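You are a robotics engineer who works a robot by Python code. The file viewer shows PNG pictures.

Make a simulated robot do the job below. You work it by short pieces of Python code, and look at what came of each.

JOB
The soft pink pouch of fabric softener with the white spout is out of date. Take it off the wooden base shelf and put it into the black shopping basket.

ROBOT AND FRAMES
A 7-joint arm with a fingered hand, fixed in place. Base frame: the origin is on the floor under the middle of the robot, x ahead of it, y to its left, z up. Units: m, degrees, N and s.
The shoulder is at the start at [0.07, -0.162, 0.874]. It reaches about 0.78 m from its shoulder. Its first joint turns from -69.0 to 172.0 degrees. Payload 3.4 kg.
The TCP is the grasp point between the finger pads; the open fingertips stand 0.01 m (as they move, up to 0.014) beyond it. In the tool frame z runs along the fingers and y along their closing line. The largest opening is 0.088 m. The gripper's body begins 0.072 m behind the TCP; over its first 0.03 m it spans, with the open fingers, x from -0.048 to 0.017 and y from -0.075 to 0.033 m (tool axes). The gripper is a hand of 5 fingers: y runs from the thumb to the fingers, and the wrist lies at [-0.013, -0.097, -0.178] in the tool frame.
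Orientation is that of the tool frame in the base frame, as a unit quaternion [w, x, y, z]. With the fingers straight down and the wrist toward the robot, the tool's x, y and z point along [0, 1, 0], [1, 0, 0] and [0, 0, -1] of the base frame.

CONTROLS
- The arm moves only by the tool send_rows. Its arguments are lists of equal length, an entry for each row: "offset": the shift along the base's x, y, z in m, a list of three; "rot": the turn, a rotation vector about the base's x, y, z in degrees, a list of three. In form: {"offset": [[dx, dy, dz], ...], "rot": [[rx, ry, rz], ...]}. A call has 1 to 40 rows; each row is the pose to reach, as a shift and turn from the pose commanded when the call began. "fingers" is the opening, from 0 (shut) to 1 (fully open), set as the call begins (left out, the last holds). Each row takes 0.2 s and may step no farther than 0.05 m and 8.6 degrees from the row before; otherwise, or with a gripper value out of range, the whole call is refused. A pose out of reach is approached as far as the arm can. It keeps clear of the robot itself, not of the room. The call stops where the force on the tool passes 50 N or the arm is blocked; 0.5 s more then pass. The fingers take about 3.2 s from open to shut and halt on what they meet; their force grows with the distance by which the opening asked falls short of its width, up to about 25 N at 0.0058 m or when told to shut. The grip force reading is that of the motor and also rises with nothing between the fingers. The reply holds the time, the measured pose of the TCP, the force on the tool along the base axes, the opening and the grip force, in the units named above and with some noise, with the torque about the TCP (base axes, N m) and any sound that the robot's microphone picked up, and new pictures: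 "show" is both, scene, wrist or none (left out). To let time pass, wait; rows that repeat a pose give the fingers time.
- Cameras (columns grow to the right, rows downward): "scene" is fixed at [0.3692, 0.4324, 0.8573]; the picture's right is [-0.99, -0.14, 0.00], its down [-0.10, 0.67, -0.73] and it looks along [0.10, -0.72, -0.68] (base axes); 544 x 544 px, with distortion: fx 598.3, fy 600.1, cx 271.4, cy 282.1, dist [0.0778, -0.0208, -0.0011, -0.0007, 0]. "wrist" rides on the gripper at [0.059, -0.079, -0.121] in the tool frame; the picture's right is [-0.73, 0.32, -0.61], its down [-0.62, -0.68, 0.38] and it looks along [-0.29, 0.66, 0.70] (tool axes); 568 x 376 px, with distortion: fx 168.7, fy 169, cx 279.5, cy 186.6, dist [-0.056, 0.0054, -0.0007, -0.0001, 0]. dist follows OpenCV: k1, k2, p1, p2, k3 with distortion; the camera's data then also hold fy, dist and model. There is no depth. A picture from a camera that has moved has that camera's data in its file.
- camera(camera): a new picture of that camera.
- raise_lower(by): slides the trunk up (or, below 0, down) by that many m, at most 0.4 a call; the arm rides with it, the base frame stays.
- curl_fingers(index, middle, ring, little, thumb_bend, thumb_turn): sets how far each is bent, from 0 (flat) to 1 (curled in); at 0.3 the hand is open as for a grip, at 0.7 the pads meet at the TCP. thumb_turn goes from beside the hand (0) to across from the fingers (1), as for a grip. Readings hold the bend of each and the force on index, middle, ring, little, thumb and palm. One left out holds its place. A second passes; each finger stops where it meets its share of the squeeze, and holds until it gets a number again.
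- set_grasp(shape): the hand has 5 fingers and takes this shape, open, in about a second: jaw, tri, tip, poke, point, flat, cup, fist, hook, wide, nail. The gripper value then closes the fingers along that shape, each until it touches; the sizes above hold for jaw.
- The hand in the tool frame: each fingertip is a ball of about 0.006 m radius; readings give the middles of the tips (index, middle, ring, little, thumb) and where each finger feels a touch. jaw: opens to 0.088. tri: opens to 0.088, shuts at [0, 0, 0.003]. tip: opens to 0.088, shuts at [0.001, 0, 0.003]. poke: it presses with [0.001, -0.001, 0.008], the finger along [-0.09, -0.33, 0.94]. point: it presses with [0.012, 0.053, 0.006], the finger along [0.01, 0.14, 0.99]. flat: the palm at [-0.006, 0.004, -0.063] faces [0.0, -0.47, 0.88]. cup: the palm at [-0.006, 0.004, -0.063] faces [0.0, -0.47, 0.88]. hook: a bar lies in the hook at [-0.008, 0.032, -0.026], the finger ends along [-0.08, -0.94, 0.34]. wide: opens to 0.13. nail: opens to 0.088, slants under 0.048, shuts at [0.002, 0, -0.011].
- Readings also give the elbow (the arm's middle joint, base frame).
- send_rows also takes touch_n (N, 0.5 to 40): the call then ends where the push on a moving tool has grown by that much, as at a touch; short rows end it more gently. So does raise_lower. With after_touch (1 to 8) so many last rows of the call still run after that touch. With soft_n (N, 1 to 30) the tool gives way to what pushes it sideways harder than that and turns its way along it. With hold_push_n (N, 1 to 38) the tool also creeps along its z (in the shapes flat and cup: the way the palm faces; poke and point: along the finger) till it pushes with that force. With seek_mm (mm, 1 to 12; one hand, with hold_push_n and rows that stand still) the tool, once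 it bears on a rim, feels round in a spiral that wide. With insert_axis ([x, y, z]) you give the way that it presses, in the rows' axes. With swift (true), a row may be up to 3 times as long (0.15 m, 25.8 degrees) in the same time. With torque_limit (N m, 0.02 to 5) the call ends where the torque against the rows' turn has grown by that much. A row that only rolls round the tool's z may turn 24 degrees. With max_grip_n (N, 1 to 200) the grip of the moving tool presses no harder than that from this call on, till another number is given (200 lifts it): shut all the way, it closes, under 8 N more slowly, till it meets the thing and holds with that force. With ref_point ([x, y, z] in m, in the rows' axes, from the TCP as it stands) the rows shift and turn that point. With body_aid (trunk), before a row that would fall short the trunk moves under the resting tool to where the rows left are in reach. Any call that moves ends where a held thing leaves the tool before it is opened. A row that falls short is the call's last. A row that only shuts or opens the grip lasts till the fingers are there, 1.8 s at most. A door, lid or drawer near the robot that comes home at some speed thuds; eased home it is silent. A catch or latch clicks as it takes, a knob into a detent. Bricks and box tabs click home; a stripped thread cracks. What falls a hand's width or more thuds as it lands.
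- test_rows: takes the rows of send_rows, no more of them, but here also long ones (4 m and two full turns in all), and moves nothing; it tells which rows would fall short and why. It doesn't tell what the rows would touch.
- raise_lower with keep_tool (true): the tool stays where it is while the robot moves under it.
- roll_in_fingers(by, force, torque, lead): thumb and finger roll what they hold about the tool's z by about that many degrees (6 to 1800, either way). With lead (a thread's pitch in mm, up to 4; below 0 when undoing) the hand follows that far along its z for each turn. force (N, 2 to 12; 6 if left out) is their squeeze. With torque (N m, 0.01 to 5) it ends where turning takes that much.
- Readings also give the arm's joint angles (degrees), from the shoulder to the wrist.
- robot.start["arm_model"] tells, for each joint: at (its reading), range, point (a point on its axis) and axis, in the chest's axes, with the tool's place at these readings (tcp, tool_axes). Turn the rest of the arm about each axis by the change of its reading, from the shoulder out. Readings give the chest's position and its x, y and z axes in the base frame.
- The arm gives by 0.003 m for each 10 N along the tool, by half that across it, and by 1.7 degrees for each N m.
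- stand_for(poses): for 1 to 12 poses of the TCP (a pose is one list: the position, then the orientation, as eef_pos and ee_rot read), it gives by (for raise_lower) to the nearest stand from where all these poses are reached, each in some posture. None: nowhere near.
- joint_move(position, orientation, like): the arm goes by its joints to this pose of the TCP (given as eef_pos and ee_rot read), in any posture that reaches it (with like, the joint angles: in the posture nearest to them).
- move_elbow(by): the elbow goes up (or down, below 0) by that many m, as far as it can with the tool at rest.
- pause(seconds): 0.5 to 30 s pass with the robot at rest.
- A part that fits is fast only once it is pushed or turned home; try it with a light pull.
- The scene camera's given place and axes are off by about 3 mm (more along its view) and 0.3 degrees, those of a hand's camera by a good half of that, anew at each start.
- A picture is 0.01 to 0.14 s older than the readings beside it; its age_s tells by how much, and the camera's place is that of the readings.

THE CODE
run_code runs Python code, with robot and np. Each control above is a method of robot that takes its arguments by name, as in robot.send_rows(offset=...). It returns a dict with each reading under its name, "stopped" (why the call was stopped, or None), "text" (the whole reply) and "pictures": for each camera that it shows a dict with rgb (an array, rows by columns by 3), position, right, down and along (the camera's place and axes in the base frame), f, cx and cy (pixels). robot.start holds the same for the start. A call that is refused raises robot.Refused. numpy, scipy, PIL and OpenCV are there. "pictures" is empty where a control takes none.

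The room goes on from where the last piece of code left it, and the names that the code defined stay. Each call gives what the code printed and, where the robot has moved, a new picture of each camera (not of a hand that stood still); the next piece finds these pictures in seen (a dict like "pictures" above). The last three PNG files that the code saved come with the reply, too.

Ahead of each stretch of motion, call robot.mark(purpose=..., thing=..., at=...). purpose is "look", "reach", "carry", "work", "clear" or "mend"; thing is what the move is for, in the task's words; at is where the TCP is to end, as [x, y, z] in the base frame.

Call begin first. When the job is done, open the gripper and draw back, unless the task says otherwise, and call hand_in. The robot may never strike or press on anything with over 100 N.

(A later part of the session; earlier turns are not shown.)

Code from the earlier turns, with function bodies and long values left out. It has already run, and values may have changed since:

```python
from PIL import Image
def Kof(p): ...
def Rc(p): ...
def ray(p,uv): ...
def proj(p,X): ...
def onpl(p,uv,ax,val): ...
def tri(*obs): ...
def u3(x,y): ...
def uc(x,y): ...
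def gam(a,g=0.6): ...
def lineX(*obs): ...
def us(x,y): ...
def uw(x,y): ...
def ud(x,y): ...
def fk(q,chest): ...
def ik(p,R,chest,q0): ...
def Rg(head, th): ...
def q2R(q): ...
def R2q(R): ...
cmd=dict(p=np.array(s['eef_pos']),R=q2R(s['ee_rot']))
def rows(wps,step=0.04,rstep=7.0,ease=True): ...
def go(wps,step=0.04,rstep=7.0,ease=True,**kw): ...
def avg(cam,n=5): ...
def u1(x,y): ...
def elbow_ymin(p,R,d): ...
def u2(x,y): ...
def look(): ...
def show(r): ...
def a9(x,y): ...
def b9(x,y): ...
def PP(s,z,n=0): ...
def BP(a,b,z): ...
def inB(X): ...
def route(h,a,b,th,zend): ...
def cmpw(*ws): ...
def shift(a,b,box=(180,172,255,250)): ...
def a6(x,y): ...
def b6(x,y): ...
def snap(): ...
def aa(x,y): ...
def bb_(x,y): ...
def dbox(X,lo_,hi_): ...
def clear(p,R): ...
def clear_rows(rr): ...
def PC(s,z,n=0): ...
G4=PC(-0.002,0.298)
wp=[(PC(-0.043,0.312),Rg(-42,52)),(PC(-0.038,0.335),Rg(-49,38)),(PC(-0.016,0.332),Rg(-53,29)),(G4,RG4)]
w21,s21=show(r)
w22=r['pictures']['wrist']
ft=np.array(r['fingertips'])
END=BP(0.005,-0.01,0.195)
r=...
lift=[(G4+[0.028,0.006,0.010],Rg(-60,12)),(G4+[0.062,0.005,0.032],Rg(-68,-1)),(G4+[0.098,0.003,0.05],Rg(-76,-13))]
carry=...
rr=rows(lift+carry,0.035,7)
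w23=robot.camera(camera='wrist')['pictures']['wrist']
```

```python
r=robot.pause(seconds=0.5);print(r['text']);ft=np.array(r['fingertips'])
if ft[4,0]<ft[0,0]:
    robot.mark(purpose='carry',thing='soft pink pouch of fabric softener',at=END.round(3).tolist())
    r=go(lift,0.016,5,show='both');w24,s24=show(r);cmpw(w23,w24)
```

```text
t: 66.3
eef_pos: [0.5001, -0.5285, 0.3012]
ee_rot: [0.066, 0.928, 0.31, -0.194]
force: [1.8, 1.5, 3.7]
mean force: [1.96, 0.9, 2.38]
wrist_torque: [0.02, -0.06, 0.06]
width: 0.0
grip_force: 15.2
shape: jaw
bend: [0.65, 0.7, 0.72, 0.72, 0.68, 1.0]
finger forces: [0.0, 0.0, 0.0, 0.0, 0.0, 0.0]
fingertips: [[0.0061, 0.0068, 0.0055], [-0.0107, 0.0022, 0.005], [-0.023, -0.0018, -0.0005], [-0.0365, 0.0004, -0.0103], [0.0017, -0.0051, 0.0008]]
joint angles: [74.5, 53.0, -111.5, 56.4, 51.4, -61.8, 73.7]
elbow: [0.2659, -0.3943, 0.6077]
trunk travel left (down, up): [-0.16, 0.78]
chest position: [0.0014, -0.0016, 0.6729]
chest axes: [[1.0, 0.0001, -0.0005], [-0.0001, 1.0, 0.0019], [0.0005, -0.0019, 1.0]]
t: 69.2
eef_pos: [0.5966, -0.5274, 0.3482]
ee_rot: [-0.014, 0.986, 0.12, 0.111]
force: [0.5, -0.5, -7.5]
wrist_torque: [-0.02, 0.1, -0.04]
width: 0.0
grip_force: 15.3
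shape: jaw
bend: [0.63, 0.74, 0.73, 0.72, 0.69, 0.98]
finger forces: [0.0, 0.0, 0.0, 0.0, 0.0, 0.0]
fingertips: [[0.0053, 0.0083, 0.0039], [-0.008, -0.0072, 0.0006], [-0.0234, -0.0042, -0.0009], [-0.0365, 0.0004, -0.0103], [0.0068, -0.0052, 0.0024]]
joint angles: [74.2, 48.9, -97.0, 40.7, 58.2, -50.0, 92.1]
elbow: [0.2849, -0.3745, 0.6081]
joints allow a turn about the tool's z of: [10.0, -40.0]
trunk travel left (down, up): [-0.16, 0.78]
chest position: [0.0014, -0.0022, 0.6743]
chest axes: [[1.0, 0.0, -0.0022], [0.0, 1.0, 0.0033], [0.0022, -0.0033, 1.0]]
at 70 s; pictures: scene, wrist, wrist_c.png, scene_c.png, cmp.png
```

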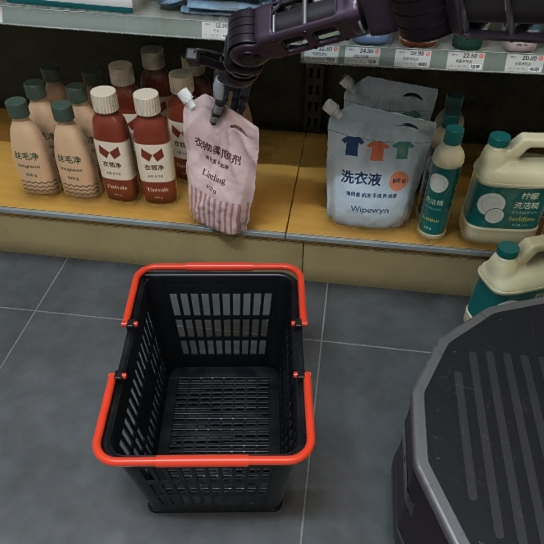

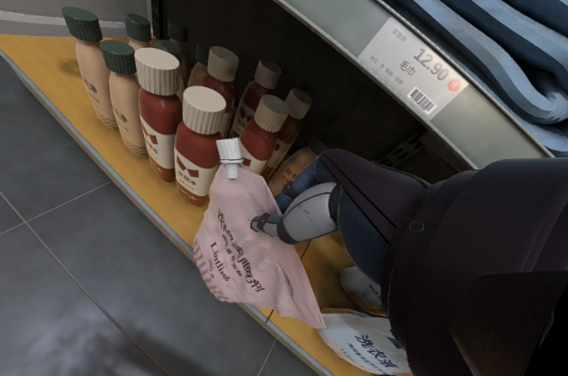

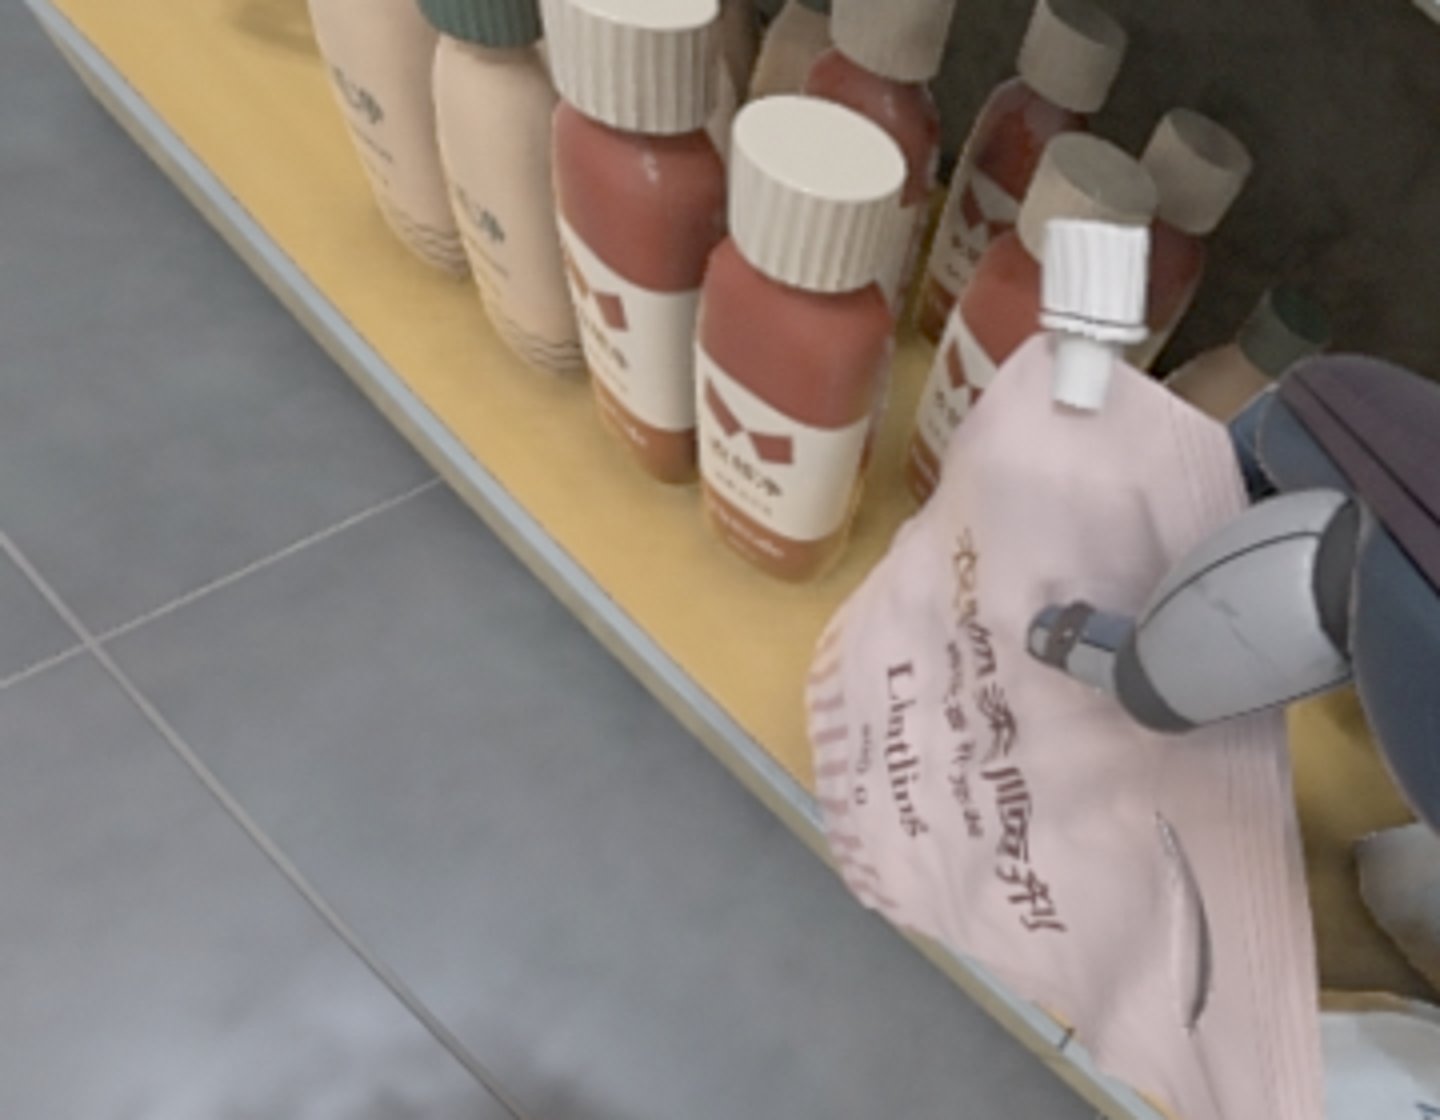

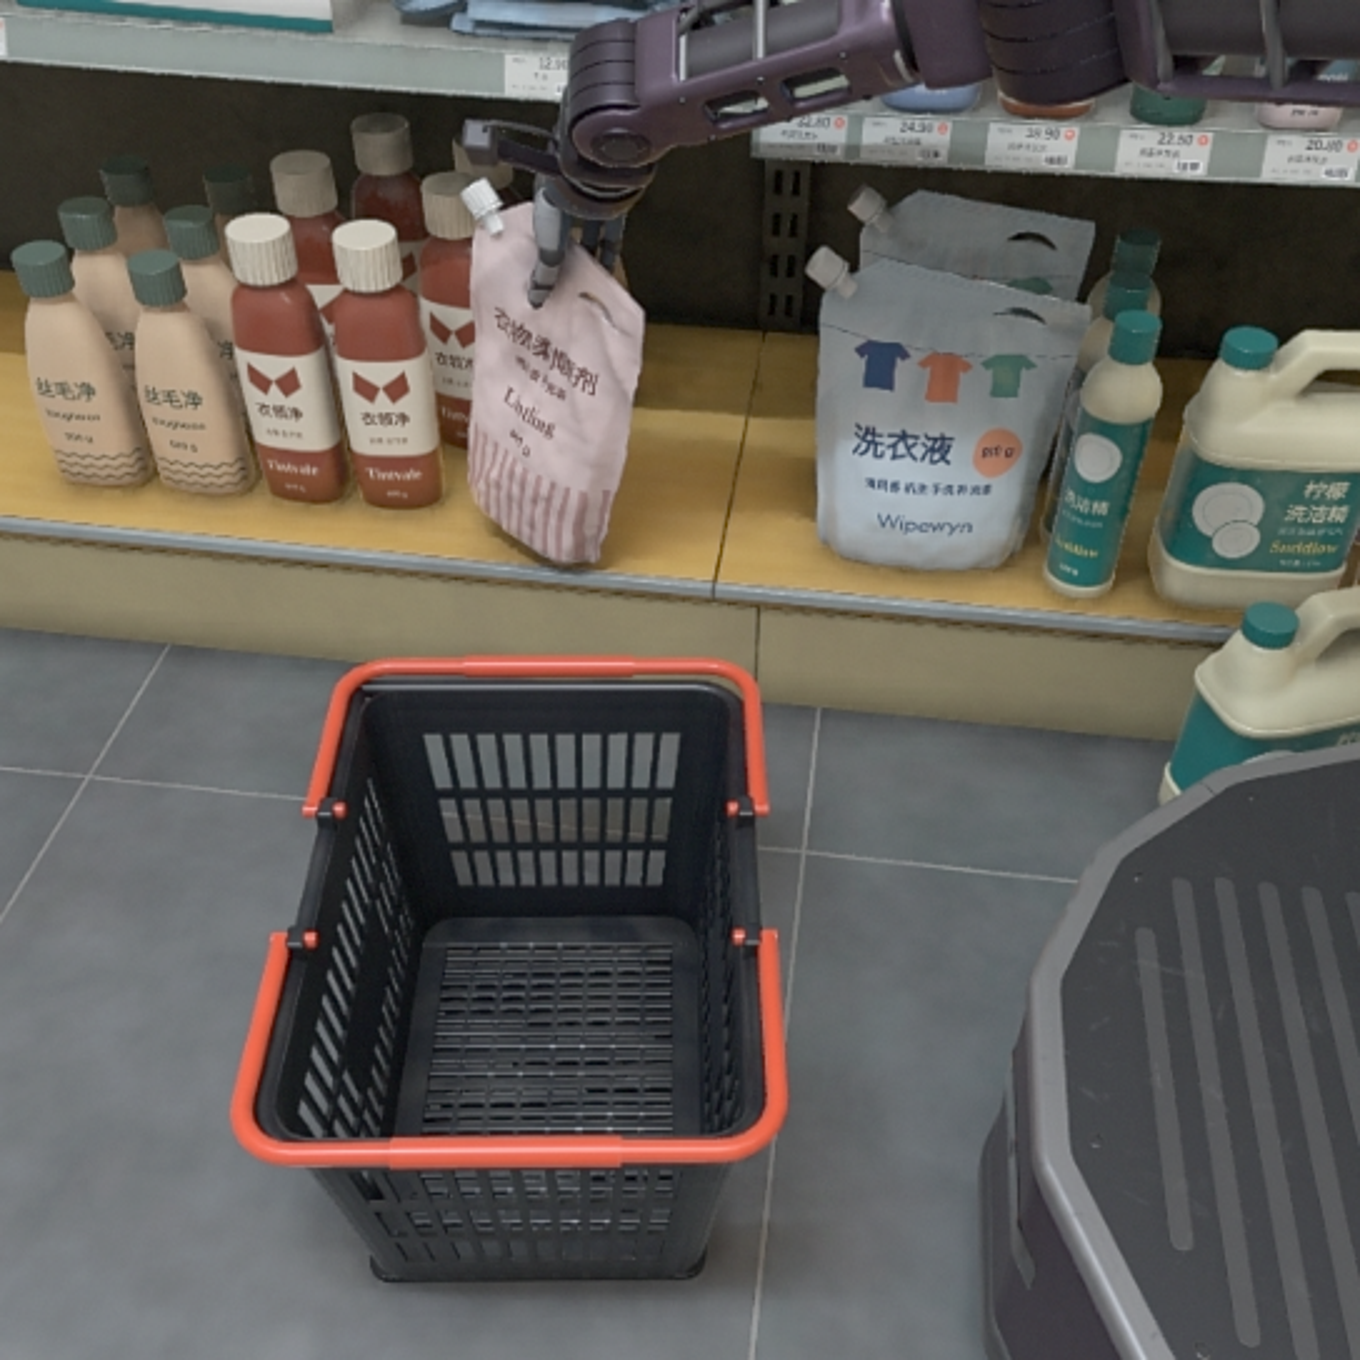

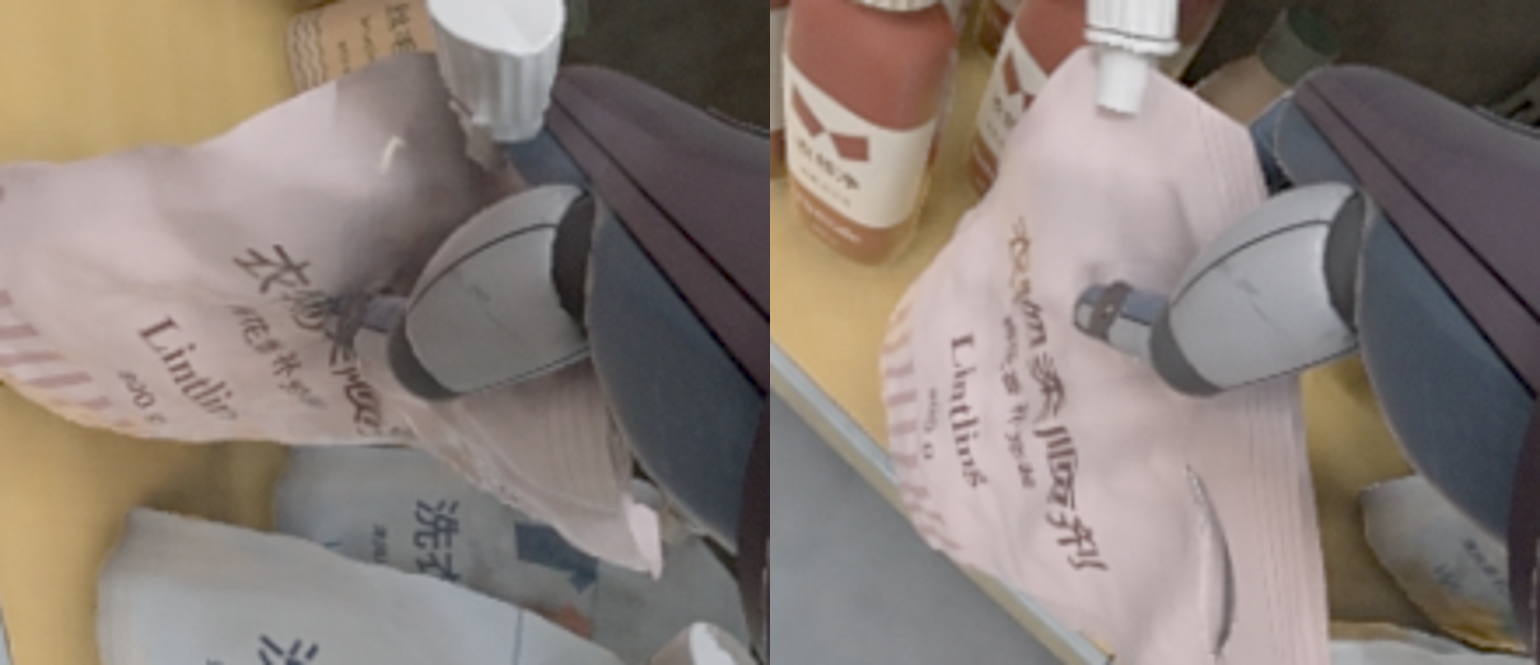

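```python
w25=robot.camera(camera='wrist')['pictures']['wrist']
r=robot.pause(seconds=0.5);print(r['text'])
s25=robot.camera(camera='scene')['pictures']['scene']
print(shift(w24,w25,(205,205,265,295)));show(dict(pictures=dict(wrist=w25,scene=s25)));cmpw(w24,w25)
```

```text
t: 71.3
eef_pos: [0.5972, -0.5251, 0.3509]
ee_rot: [-0.012, 0.986, 0.12, 0.112]
force: [0.3, 0.6, -1.6]
mean force: [0.74, -0.36, -2.47]
wrist_torque: [0.04, -0.02, 0.01]
width: 0.0
grip_force: 14.9
shape: jaw
bend: [0.66, 0.7, 0.73, 0.72, 0.68, 0.99]
finger forces: [0.0, 0.0, 0.0, 0.1, 0.0, 0.0]
fingertips: [[0.0057, 0.0051, 0.0047], [-0.0059, 0.0013, 0.0053], [-0.0234, -0.0042, -0.0009], [-0.0365, 0.0004, -0.0103], [0.0042, -0.0076, 0.0021]]
joint angles: [74.4, 49.3, -96.9, 41.2, 58.1, -50.1, 92.3]
elbow: [0.2837, -0.3774, 0.6083]
trunk travel left (down, up): [-0.16, 0.78]
chest position: [0.0013, -0.0031, 0.6732]
chest axes: [[1.0, 0.0, -0.0012], [0.0, 1.0, 0.0026], [0.0012, -0.0026, 1.0]]
(array([-4,  6]), 0.40887215733528137)
at 72 s; pictures: scene, wrist, wrist_c.png, scene_c.png, cmp.png
```

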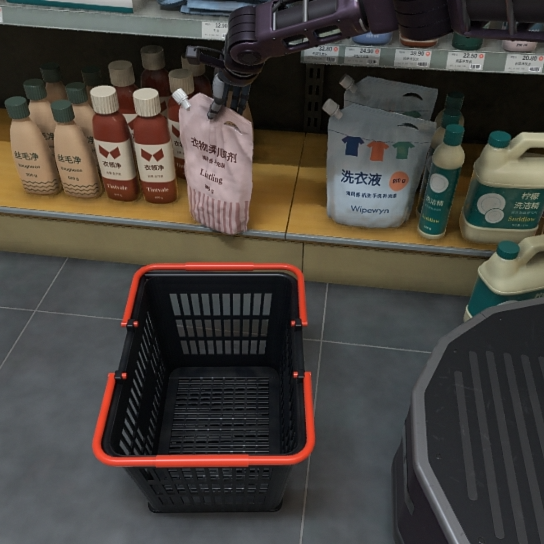

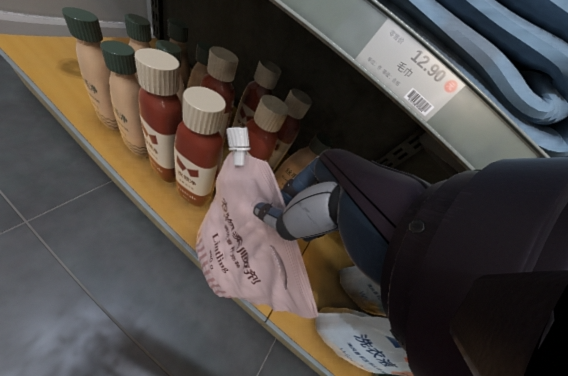

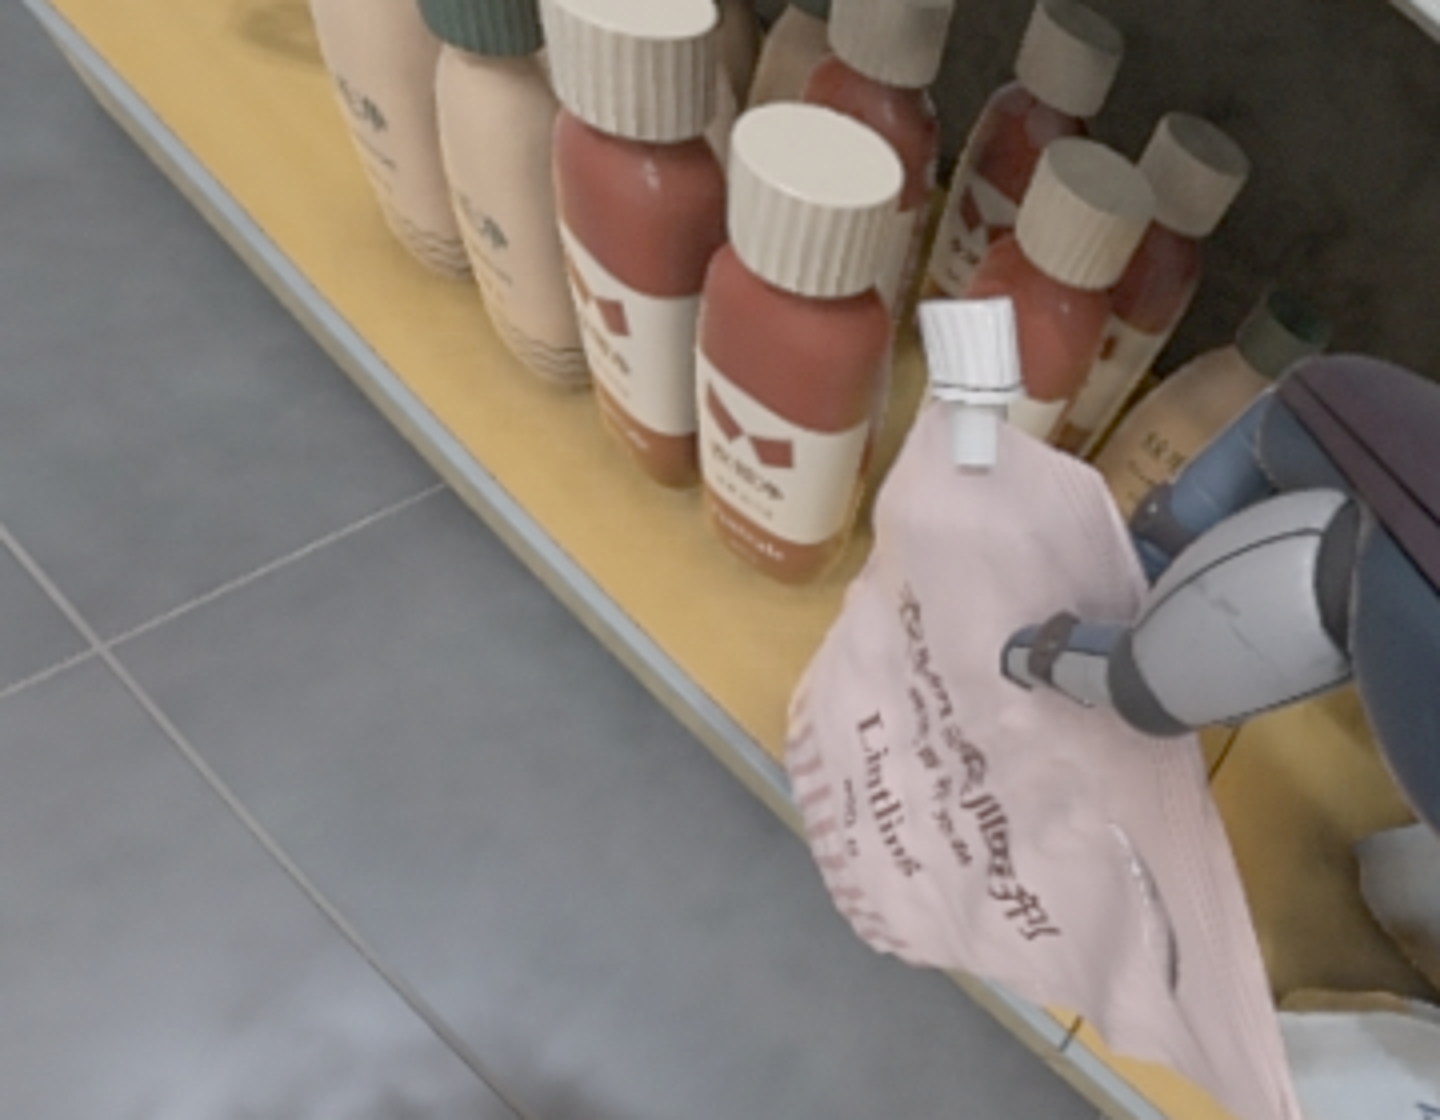

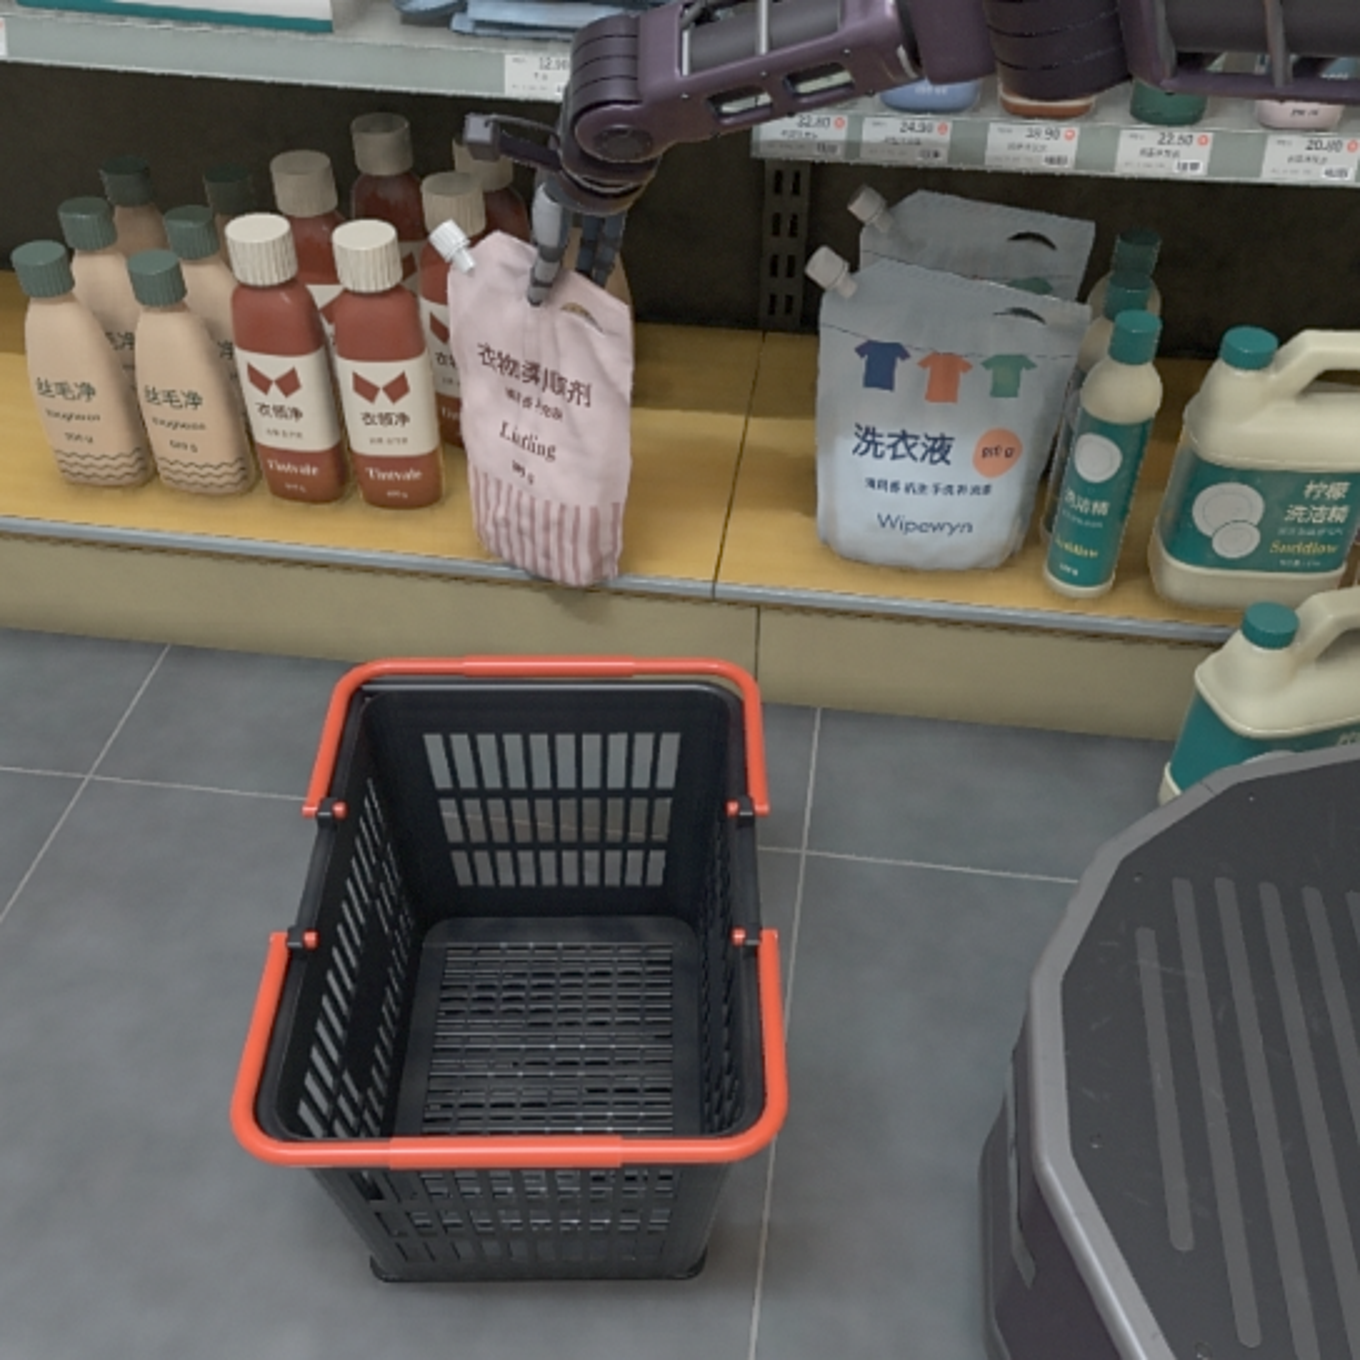

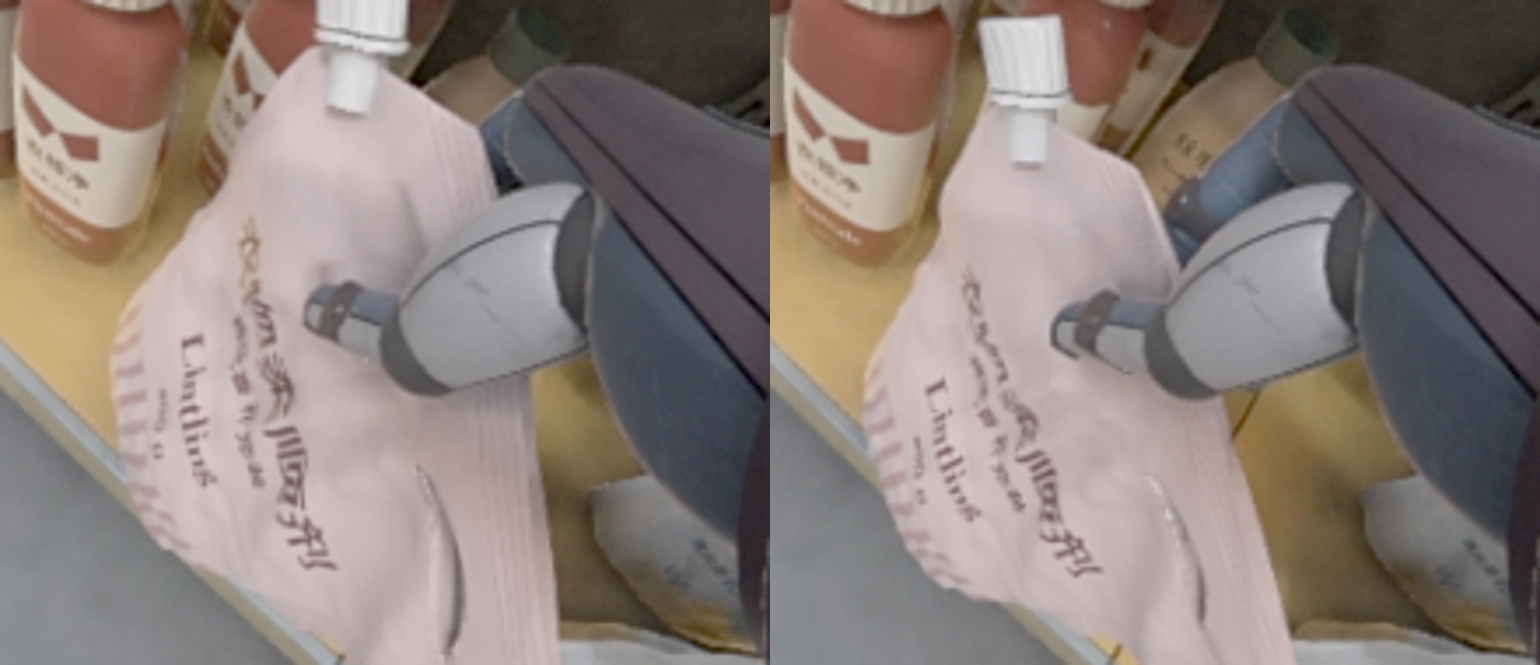

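```python
w26=avg('wrist',2);s26=avg('scene',2)
Image.fromarray(gam(w26['rgb'],0.8)).crop((170,110,350,330)).resize((1260,1540),Image.BICUBIC).save('wrist_c.png',compress_level=1)
Image.fromarray(gam(s26['rgb'],0.8)).crop((150,70,280,250)).resize((1040,1440),Image.BICUBIC).save('scene_c.png',compress_level=1)
```

```text
at 73 s; pictures: wrist_c.png, scene_c.png
```

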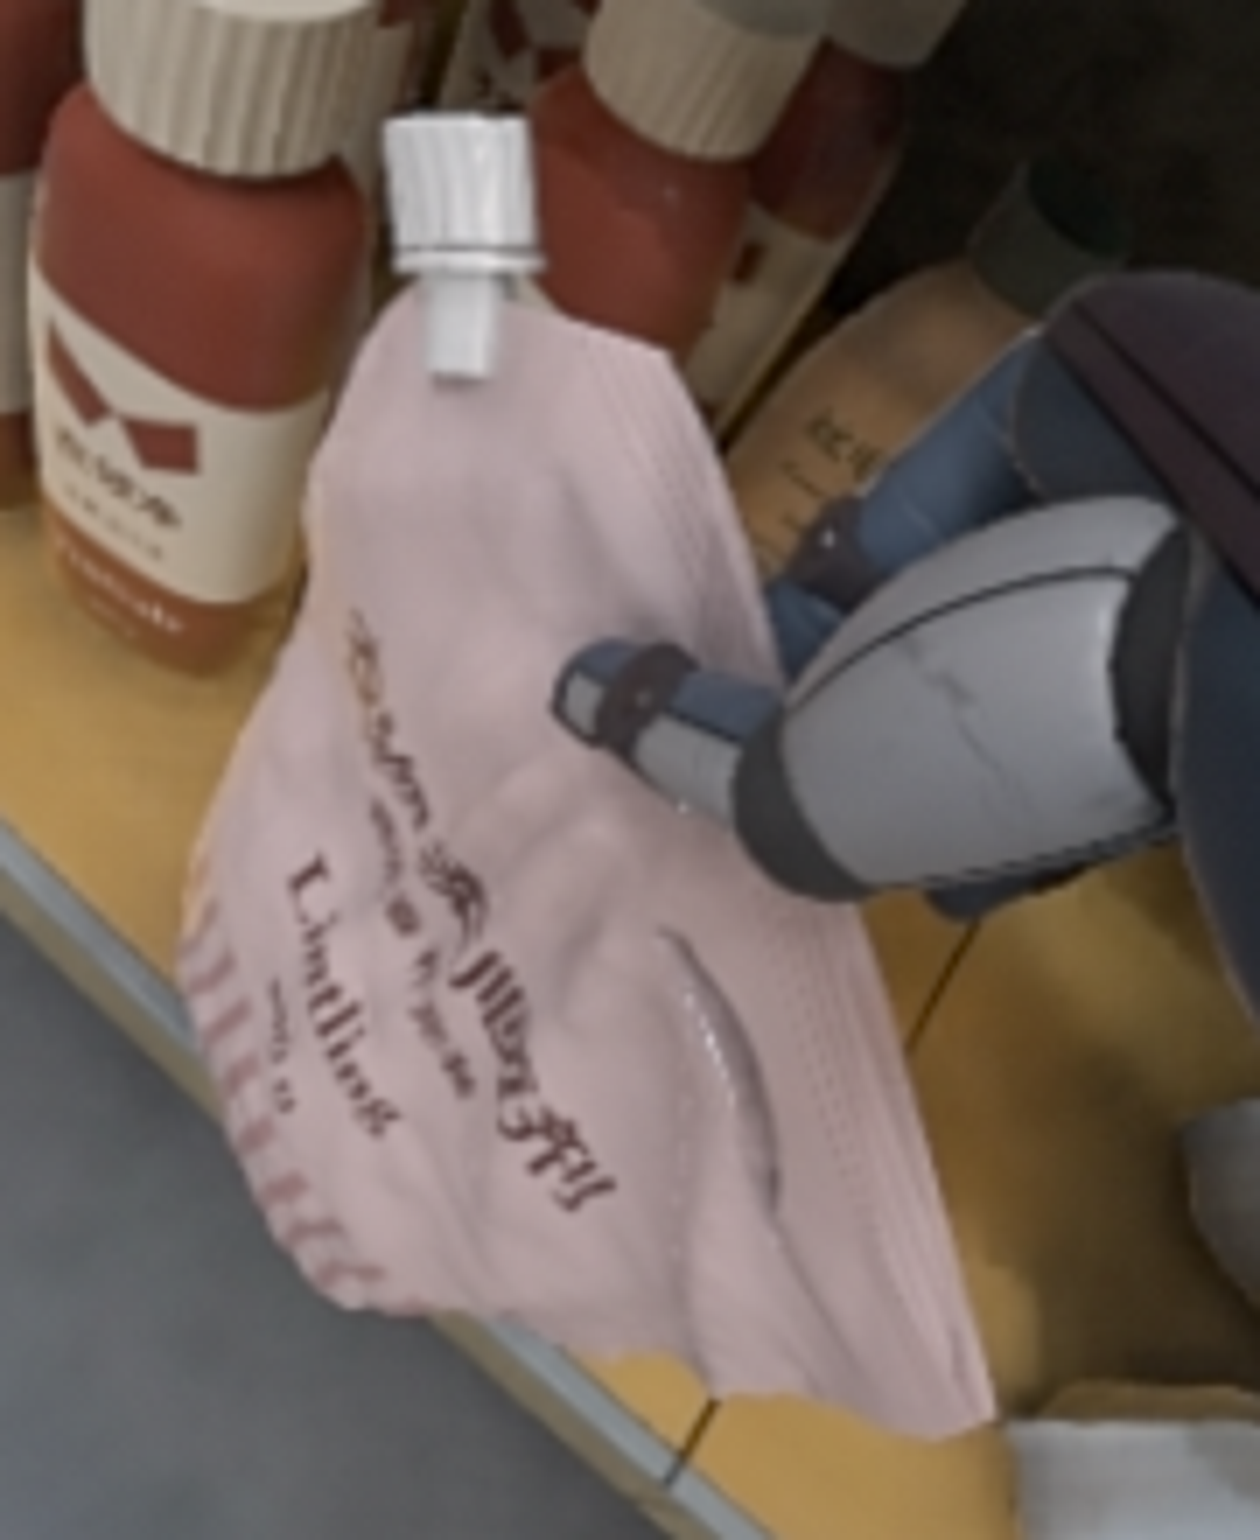

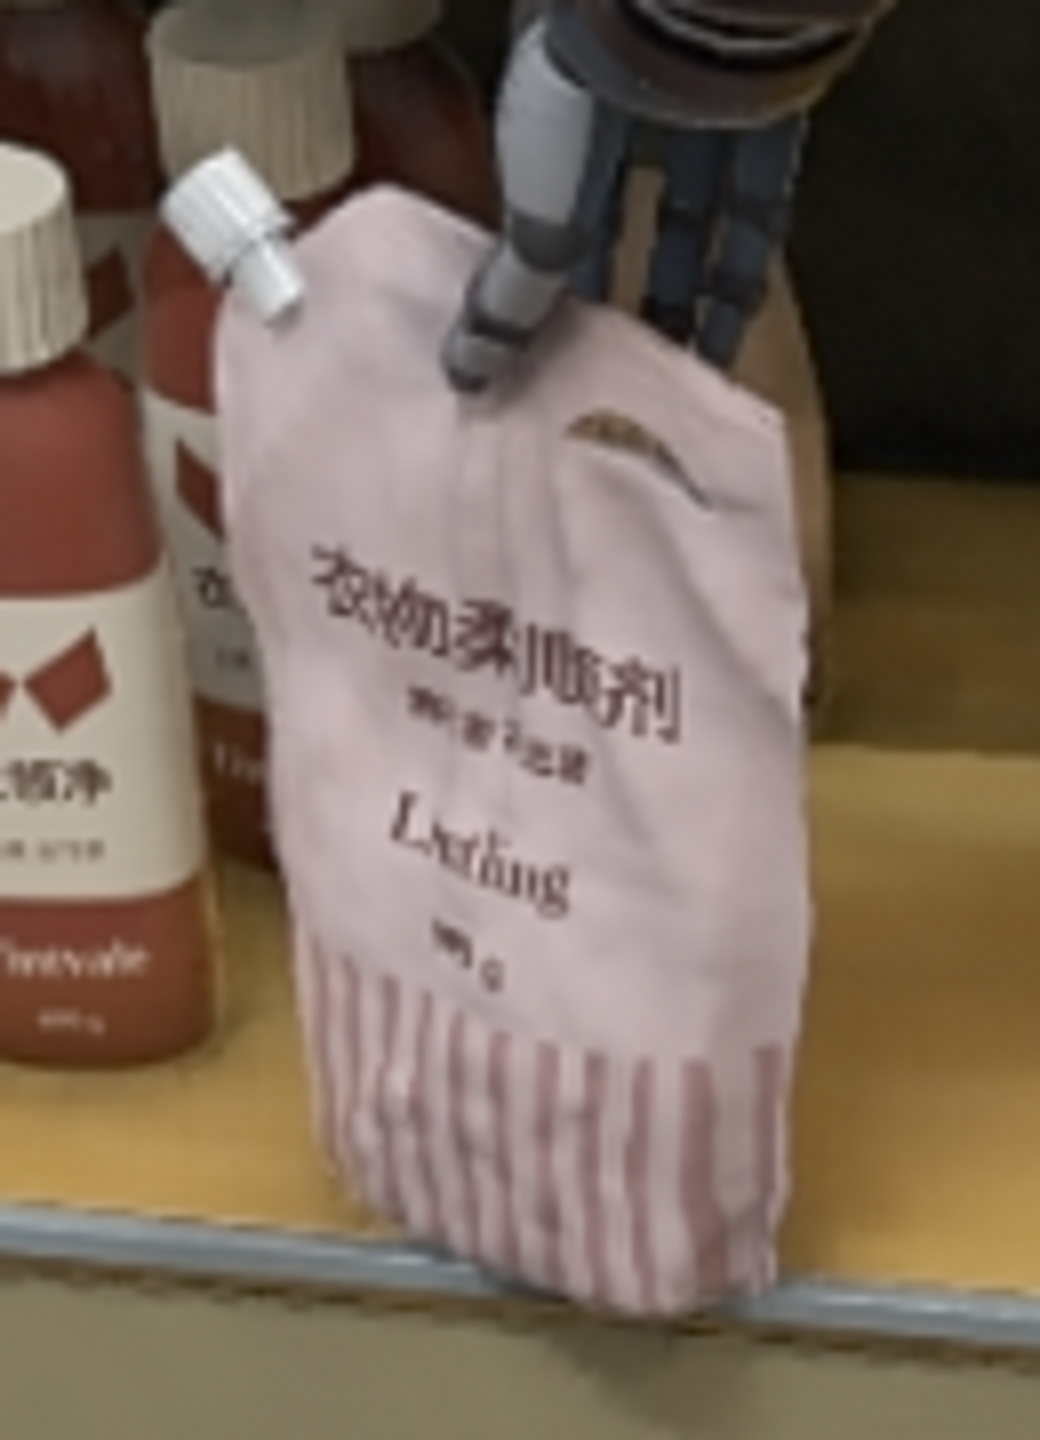

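```python
def a7(x,y): return (150+(x+.5)/8-.5,70+(y+.5)/8-.5)
def b7(x,y): return (170+(x+.5)/7-.5,110+(y+.5)/7-.5)
p7={}
for n,(a,b) in dict(L=((394,835),(293,880)),g=((555,885),(380,1115)),gg=((492,972),(283,1098)),ji=((672,738),(572,1208)),yi=((338,585),(362,670)),fartop=((780,412),(995,1415)),neartop=((385,184),(665,352)),cap=((195,175),(457,117)),neck=((285,312),(458,378)),holeend=((708,505),(778,1205)),stripe=((697,1062),(372,1270))).items():
    p7[n],e=tri((s26,a7(*a)),(w26,b7(*b)));print(n,p7[n],e)
print('base',[onpl(s26,a7(*uv),2,0.124) for uv in [(325,1170),(400,1235),(490,1272),(580,1305),(670,1318),(770,1292)]])
print('edge',onpl(s26,a7(790,1048),2,0.2),[onpl(s26,a7(*uv),1,-0.488) for uv in [(810,930),(805,700),(805,600)]])
print('shelf edge',onpl(s26,a7(900,1290),2,0.122),onpl(s26,a7(900,1305),2,0.122))
print(shift(w25,w26,(205,205,265,295)))
```

```text
L [ 0.6432 -0.5128  0.2306] [0.0014, 0.0014]
g [ 0.5992 -0.4911  0.2354] [0.0017, 0.0017]
gg [ 0.6149 -0.4858  0.2131] [0.0014, 0.0014]
ji [ 0.5689 -0.4911  0.2779] [0.0026, 0.0026]
yi [ 0.6557 -0.5316  0.2845] [0.0019, 0.0019]
fartop [ 0.5405 -0.481   0.3656] [0.0024, 0.0024]
neartop [ 0.6425 -0.5548  0.3717] [0.0015, 0.0015]
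cap [ 0.6935 -0.5726  0.3618] [0.0004, 0.0004]
neck [ 0.6682 -0.5521  0.3404] [0.0012, 0.0012]
holeend [ 0.5593 -0.4932  0.3354] [0.0021, 0.0021]
stripe [ 0.5717 -0.4787  0.1956] [0.0049, 0.0049]
base [array([ 0.6736, -0.5201,  0.124 ]), array([ 0.6486, -0.4965,  0.124 ]), array([ 0.6231, -0.4851,  0.124 ]), array([ 0.5984, -0.4755,  0.124 ]), array([ 0.5755, -0.4736,  0.124 ]), array([ 0.553 , -0.4873,  0.124 ])]
edge [ 0.5452 -0.4838  0.2   ] [array([ 0.5404, -0.488 ,  0.2305]), array([ 0.5401, -0.488 ,  0.291 ]), array([ 0.5394, -0.488 ,  0.3158])]
shelf edge [ 0.5217 -0.4952  0.122 ] [ 0.5207 -0.4893  0.122 ]
(array([ -6, -12]), 0.4994533658027649)
at 73 s; pictures: none, as the robot has not moved
```

```python
h=-118;yv=np.array([np.cos(np.radians(h)),np.sin(np.radians(h)),0]);uv_=np.array([-yv[1],yv[0],0]);print(uv_,yv)
def PE(u,z,n=0): return np.array([0.545,-0.487,0])+u*uv_+n*yv+[0,0,z]
def Rp(h,p): return Rg(h,p-90)
wp=[(PE(0.040,0.352,0.004),Rp(-102,58)),(PE(0.034,0.355),Rp(-118,25))]
rr=rows(wp,0.014,6);print(len(rr['rot']),robot.test_rows(**rr)['text'],clear_rows(rr),[float(elbow_ymin(p,R,0.2)) for p,R in wp])
dz=0.11
G5=PE(0.054,0.245);RG5=Rp(-118,25)
for hh in (-100,-112,-122):
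    rest=[(G5,RG5),(G5+[-0.025,-0.015,0.045],RG5),([0.56,-0.45,0.36],Rp(-112,30)),([0.56,-0.39,0.42],Rp(-108,33)),([0.55,-0.25,0.42],Rp(hh,38)),(BP(-0.01,-0.06,0.39),Rp(hh,42)),(BP(-0.01,-0.055,0.155),Rp(hh,45))]
    rr=rows(wp+[(np.array(p)+[0,0,dz],R) for p,R in rest],0.04,8)
    print(hh,len(rr['rot']),robot.test_rows(**rr)['text'].split('\n')[0],[float(elbow_ymin(p,R,0.2+dz)) for p,R in rest],inB(rest[-1][0]+rest[-1][1]@[-0.013,-0.097,-0.178]))
```

```text
[ 0.8829 -0.4695  0.    ] [-0.4695 -0.8829  0.    ]
14 every row is in reach
fingertips at the last pose, as now bent (base frame): [[0.578, -0.508, 0.36], [0.576, -0.495, 0.349], [0.567, -0.495, 0.336], [0.553, -0.492, 0.328], [0.583, -0.505, 0.372]] [0.029, 0.03, 0.034, 0.039, 0.04, 0.042, 0.044, 0.047, 0.052, 0.058, 0.065, 0.071, 0.074, 0.075] [-0.401, -0.384]
-100 29 would fall short: row 19, 20, 21, 22, 23, 24, 25, 26, 27, 28, 29 (row 19: the arm would meet the robot's body; short by 0.016 m and 1.0 degrees; another posture of the arm reaches the last pose; with body_aid the robot looks for a place from which the rows are in reach) [-0.371, -0.409, -0.425, -0.419, -0.364, -0.303, -0.257] [-0.108  0.079  0.272]
-112 29 would fall short: row 19, 20, 21, 22, 23, 24, 25, 26, 27, 28, 29 (row 19: the arm would meet the robot's body; short by 0.027 m and 1.0 degrees; the last pose is in reach with the trunk moved by 0.1 m; with body_aid the robot looks for a place from which the rows are in reach) [-0.371, -0.409, -0.425, -0.419, -0.336, -0.276, -0.225] [-0.078  0.097  0.272]
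-122 29 would fall short: row 19, 20, 21, 22, 23, 24, 25, 26, 27, 28, 29 (row 19: the arm would meet the robot's body; short by 0.035 m and 4.0 degrees; no clear posture reaches the last pose from here; it does with the tool turned by [8.0, 13.0, 0.0] degrees about the base axes; with body_aid the robot looks for a place from which the rows are in reach) [-0.371, -0.409, -0.425, -0.419, -0.313, -0.255, -0.197] [-0.051  0.106  0.272]
at 73 s; pictures: scene, wrist
```

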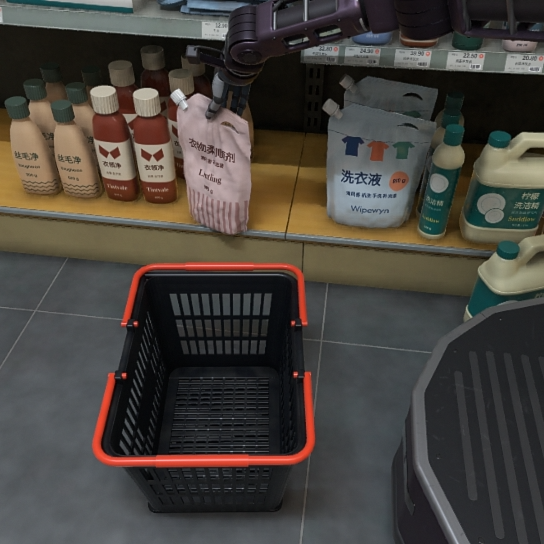

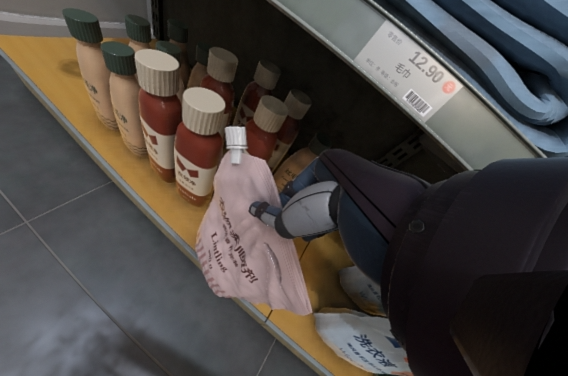

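```python
for dz in (0.08,0.11):
  for hh in (-15,0):
    rest=[(G5,RG5),(G5+[-0.02,-0.015,0.045],RG5),([0.59,-0.45,0.36],Rp(-106,28)),([0.61,-0.385,0.42],Rp(-90,30)),([0.62,-0.22,0.425],Rp(-55,34)),(BP(0.04,0.0,0.40),Rp(hh-5,40)),(BP(0.035,0.015,0.33),Rp(hh,42)),(BP(0.03,0.02,0.155),Rp(hh,42))]
    rr=rows(wp+[(np.array(p)+[0,0,dz],R) for p,R in rest],0.045,8.3,False)
    print(dz,hh,len(rr['rot']),robot.test_rows(**rr)['text'].split('\n')[0],[float(elbow_ymin(p,R,0.2+dz)) for p,R in rest],inB(rest[-1][0]+rest[-1][1]@[-0.013,-0.097,-0.178]))
```

```text
0.08 -15 29 every row is in reach [-0.352, -0.395, -0.415, -0.425, -0.411, -0.402, -0.388, -0.33] [-0.114 -0.072  0.264]
0.08 0 31 every row is in reach [-0.352, -0.395, -0.415, -0.425, -0.411, -0.402, -0.386, -0.32] [-0.086 -0.106  0.264]
0.11 -15 29 every row is in reach [-0.371, -0.406, -0.421, -0.427, -0.413, -0.405, -0.393, -0.345] [-0.114 -0.072  0.264]
0.11 0 31 every row is in reach [-0.371, -0.406, -0.421, -0.427, -0.413, -0.405, -0.391, -0.338] [-0.086 -0.106  0.264]
at 73 s; pictures: scene, wrist
```

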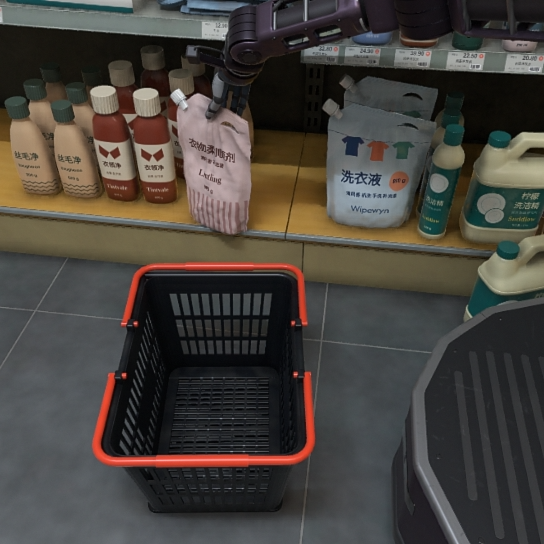

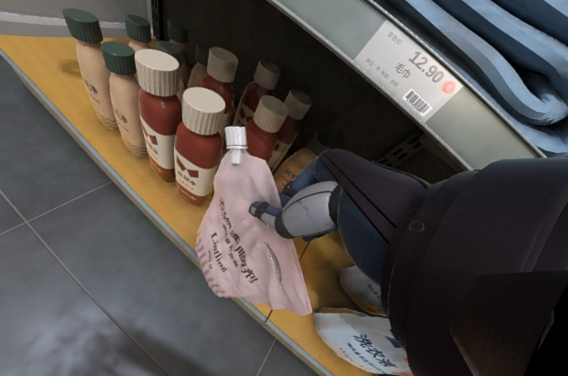

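```python
cmd['p']=np.array([0.5972,-0.5251,0.3505])
wp=[([0.596,-0.526,0.346],Rp(-86,71)),(PE(0.042,0.348,0.004),Rp(-104,54)),(PE(0.034,0.340),Rp(-118,25))]
rr=rows(wp,0.014,6);t=robot.test_rows(**rr)['text'];print(t,clear_rows(rr))
if t.startswith('every') and min(clear_rows(rr))>0.02:
    robot.mark(purpose='mend',thing='soft pink pouch of fabric softener',at=G5.round(3).tolist())
    r=go(wp,0.014,6,fingers=0.95,show='both');w27,s27=show(r)
```

```text
every row is in reach
fingertips at the last pose, as now bent (base frame): [[0.578, -0.509, 0.342], [0.576, -0.496, 0.332], [0.568, -0.496, 0.318], [0.554, -0.493, 0.31], [0.583, -0.505, 0.354]] [0.03, 0.031, 0.033, 0.036, 0.041, 0.042, 0.045, 0.049, 0.054, 0.062, 0.07, 0.08, 0.084, 0.086]
t: 76.5
eef_pos: [0.5754, -0.5031, 0.3389]
ee_rot: [0.128, 0.819, -0.206, 0.52]
force: [0.5, 0.3, 0.6]
wrist_torque: [-0.02, -0.01, -0.02]
width: 0.0789
grip_force: 0.0
shape: jaw
bend: [0.32, 0.32, 0.32, 0.32, 0.36, 0.98]
finger forces: [0.1, 0.0, 0.0, 0.0, 0.1, 0.1]
fingertips: [[0.0051, 0.0477, 0.0031], [-0.009, 0.0484, 0.0034], [-0.0229, 0.0482, 0.001], [-0.0351, 0.0476, -0.0153], [-0.0004, -0.0487, 0.0005]]
joint angles: [33.6, 41.2, -40.7, 62.8, -20.1, -72.5, 172.5]
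elbow: [0.2227, -0.3537, 0.4806]
joints allow a turn about the tool's z of: [140.0, -220.0]
trunk travel left (down, up): [-0.16, 0.78]
chest position: [0.0009, -0.0028, 0.6737]
chest axes: [[1.0, 0.0, -0.0007], [0.0, 1.0, 0.0021], [0.0007, -0.0021, 1.0]]
at 77 s; pictures: scene, wrist, wrist_c.png, scene_c.png
```

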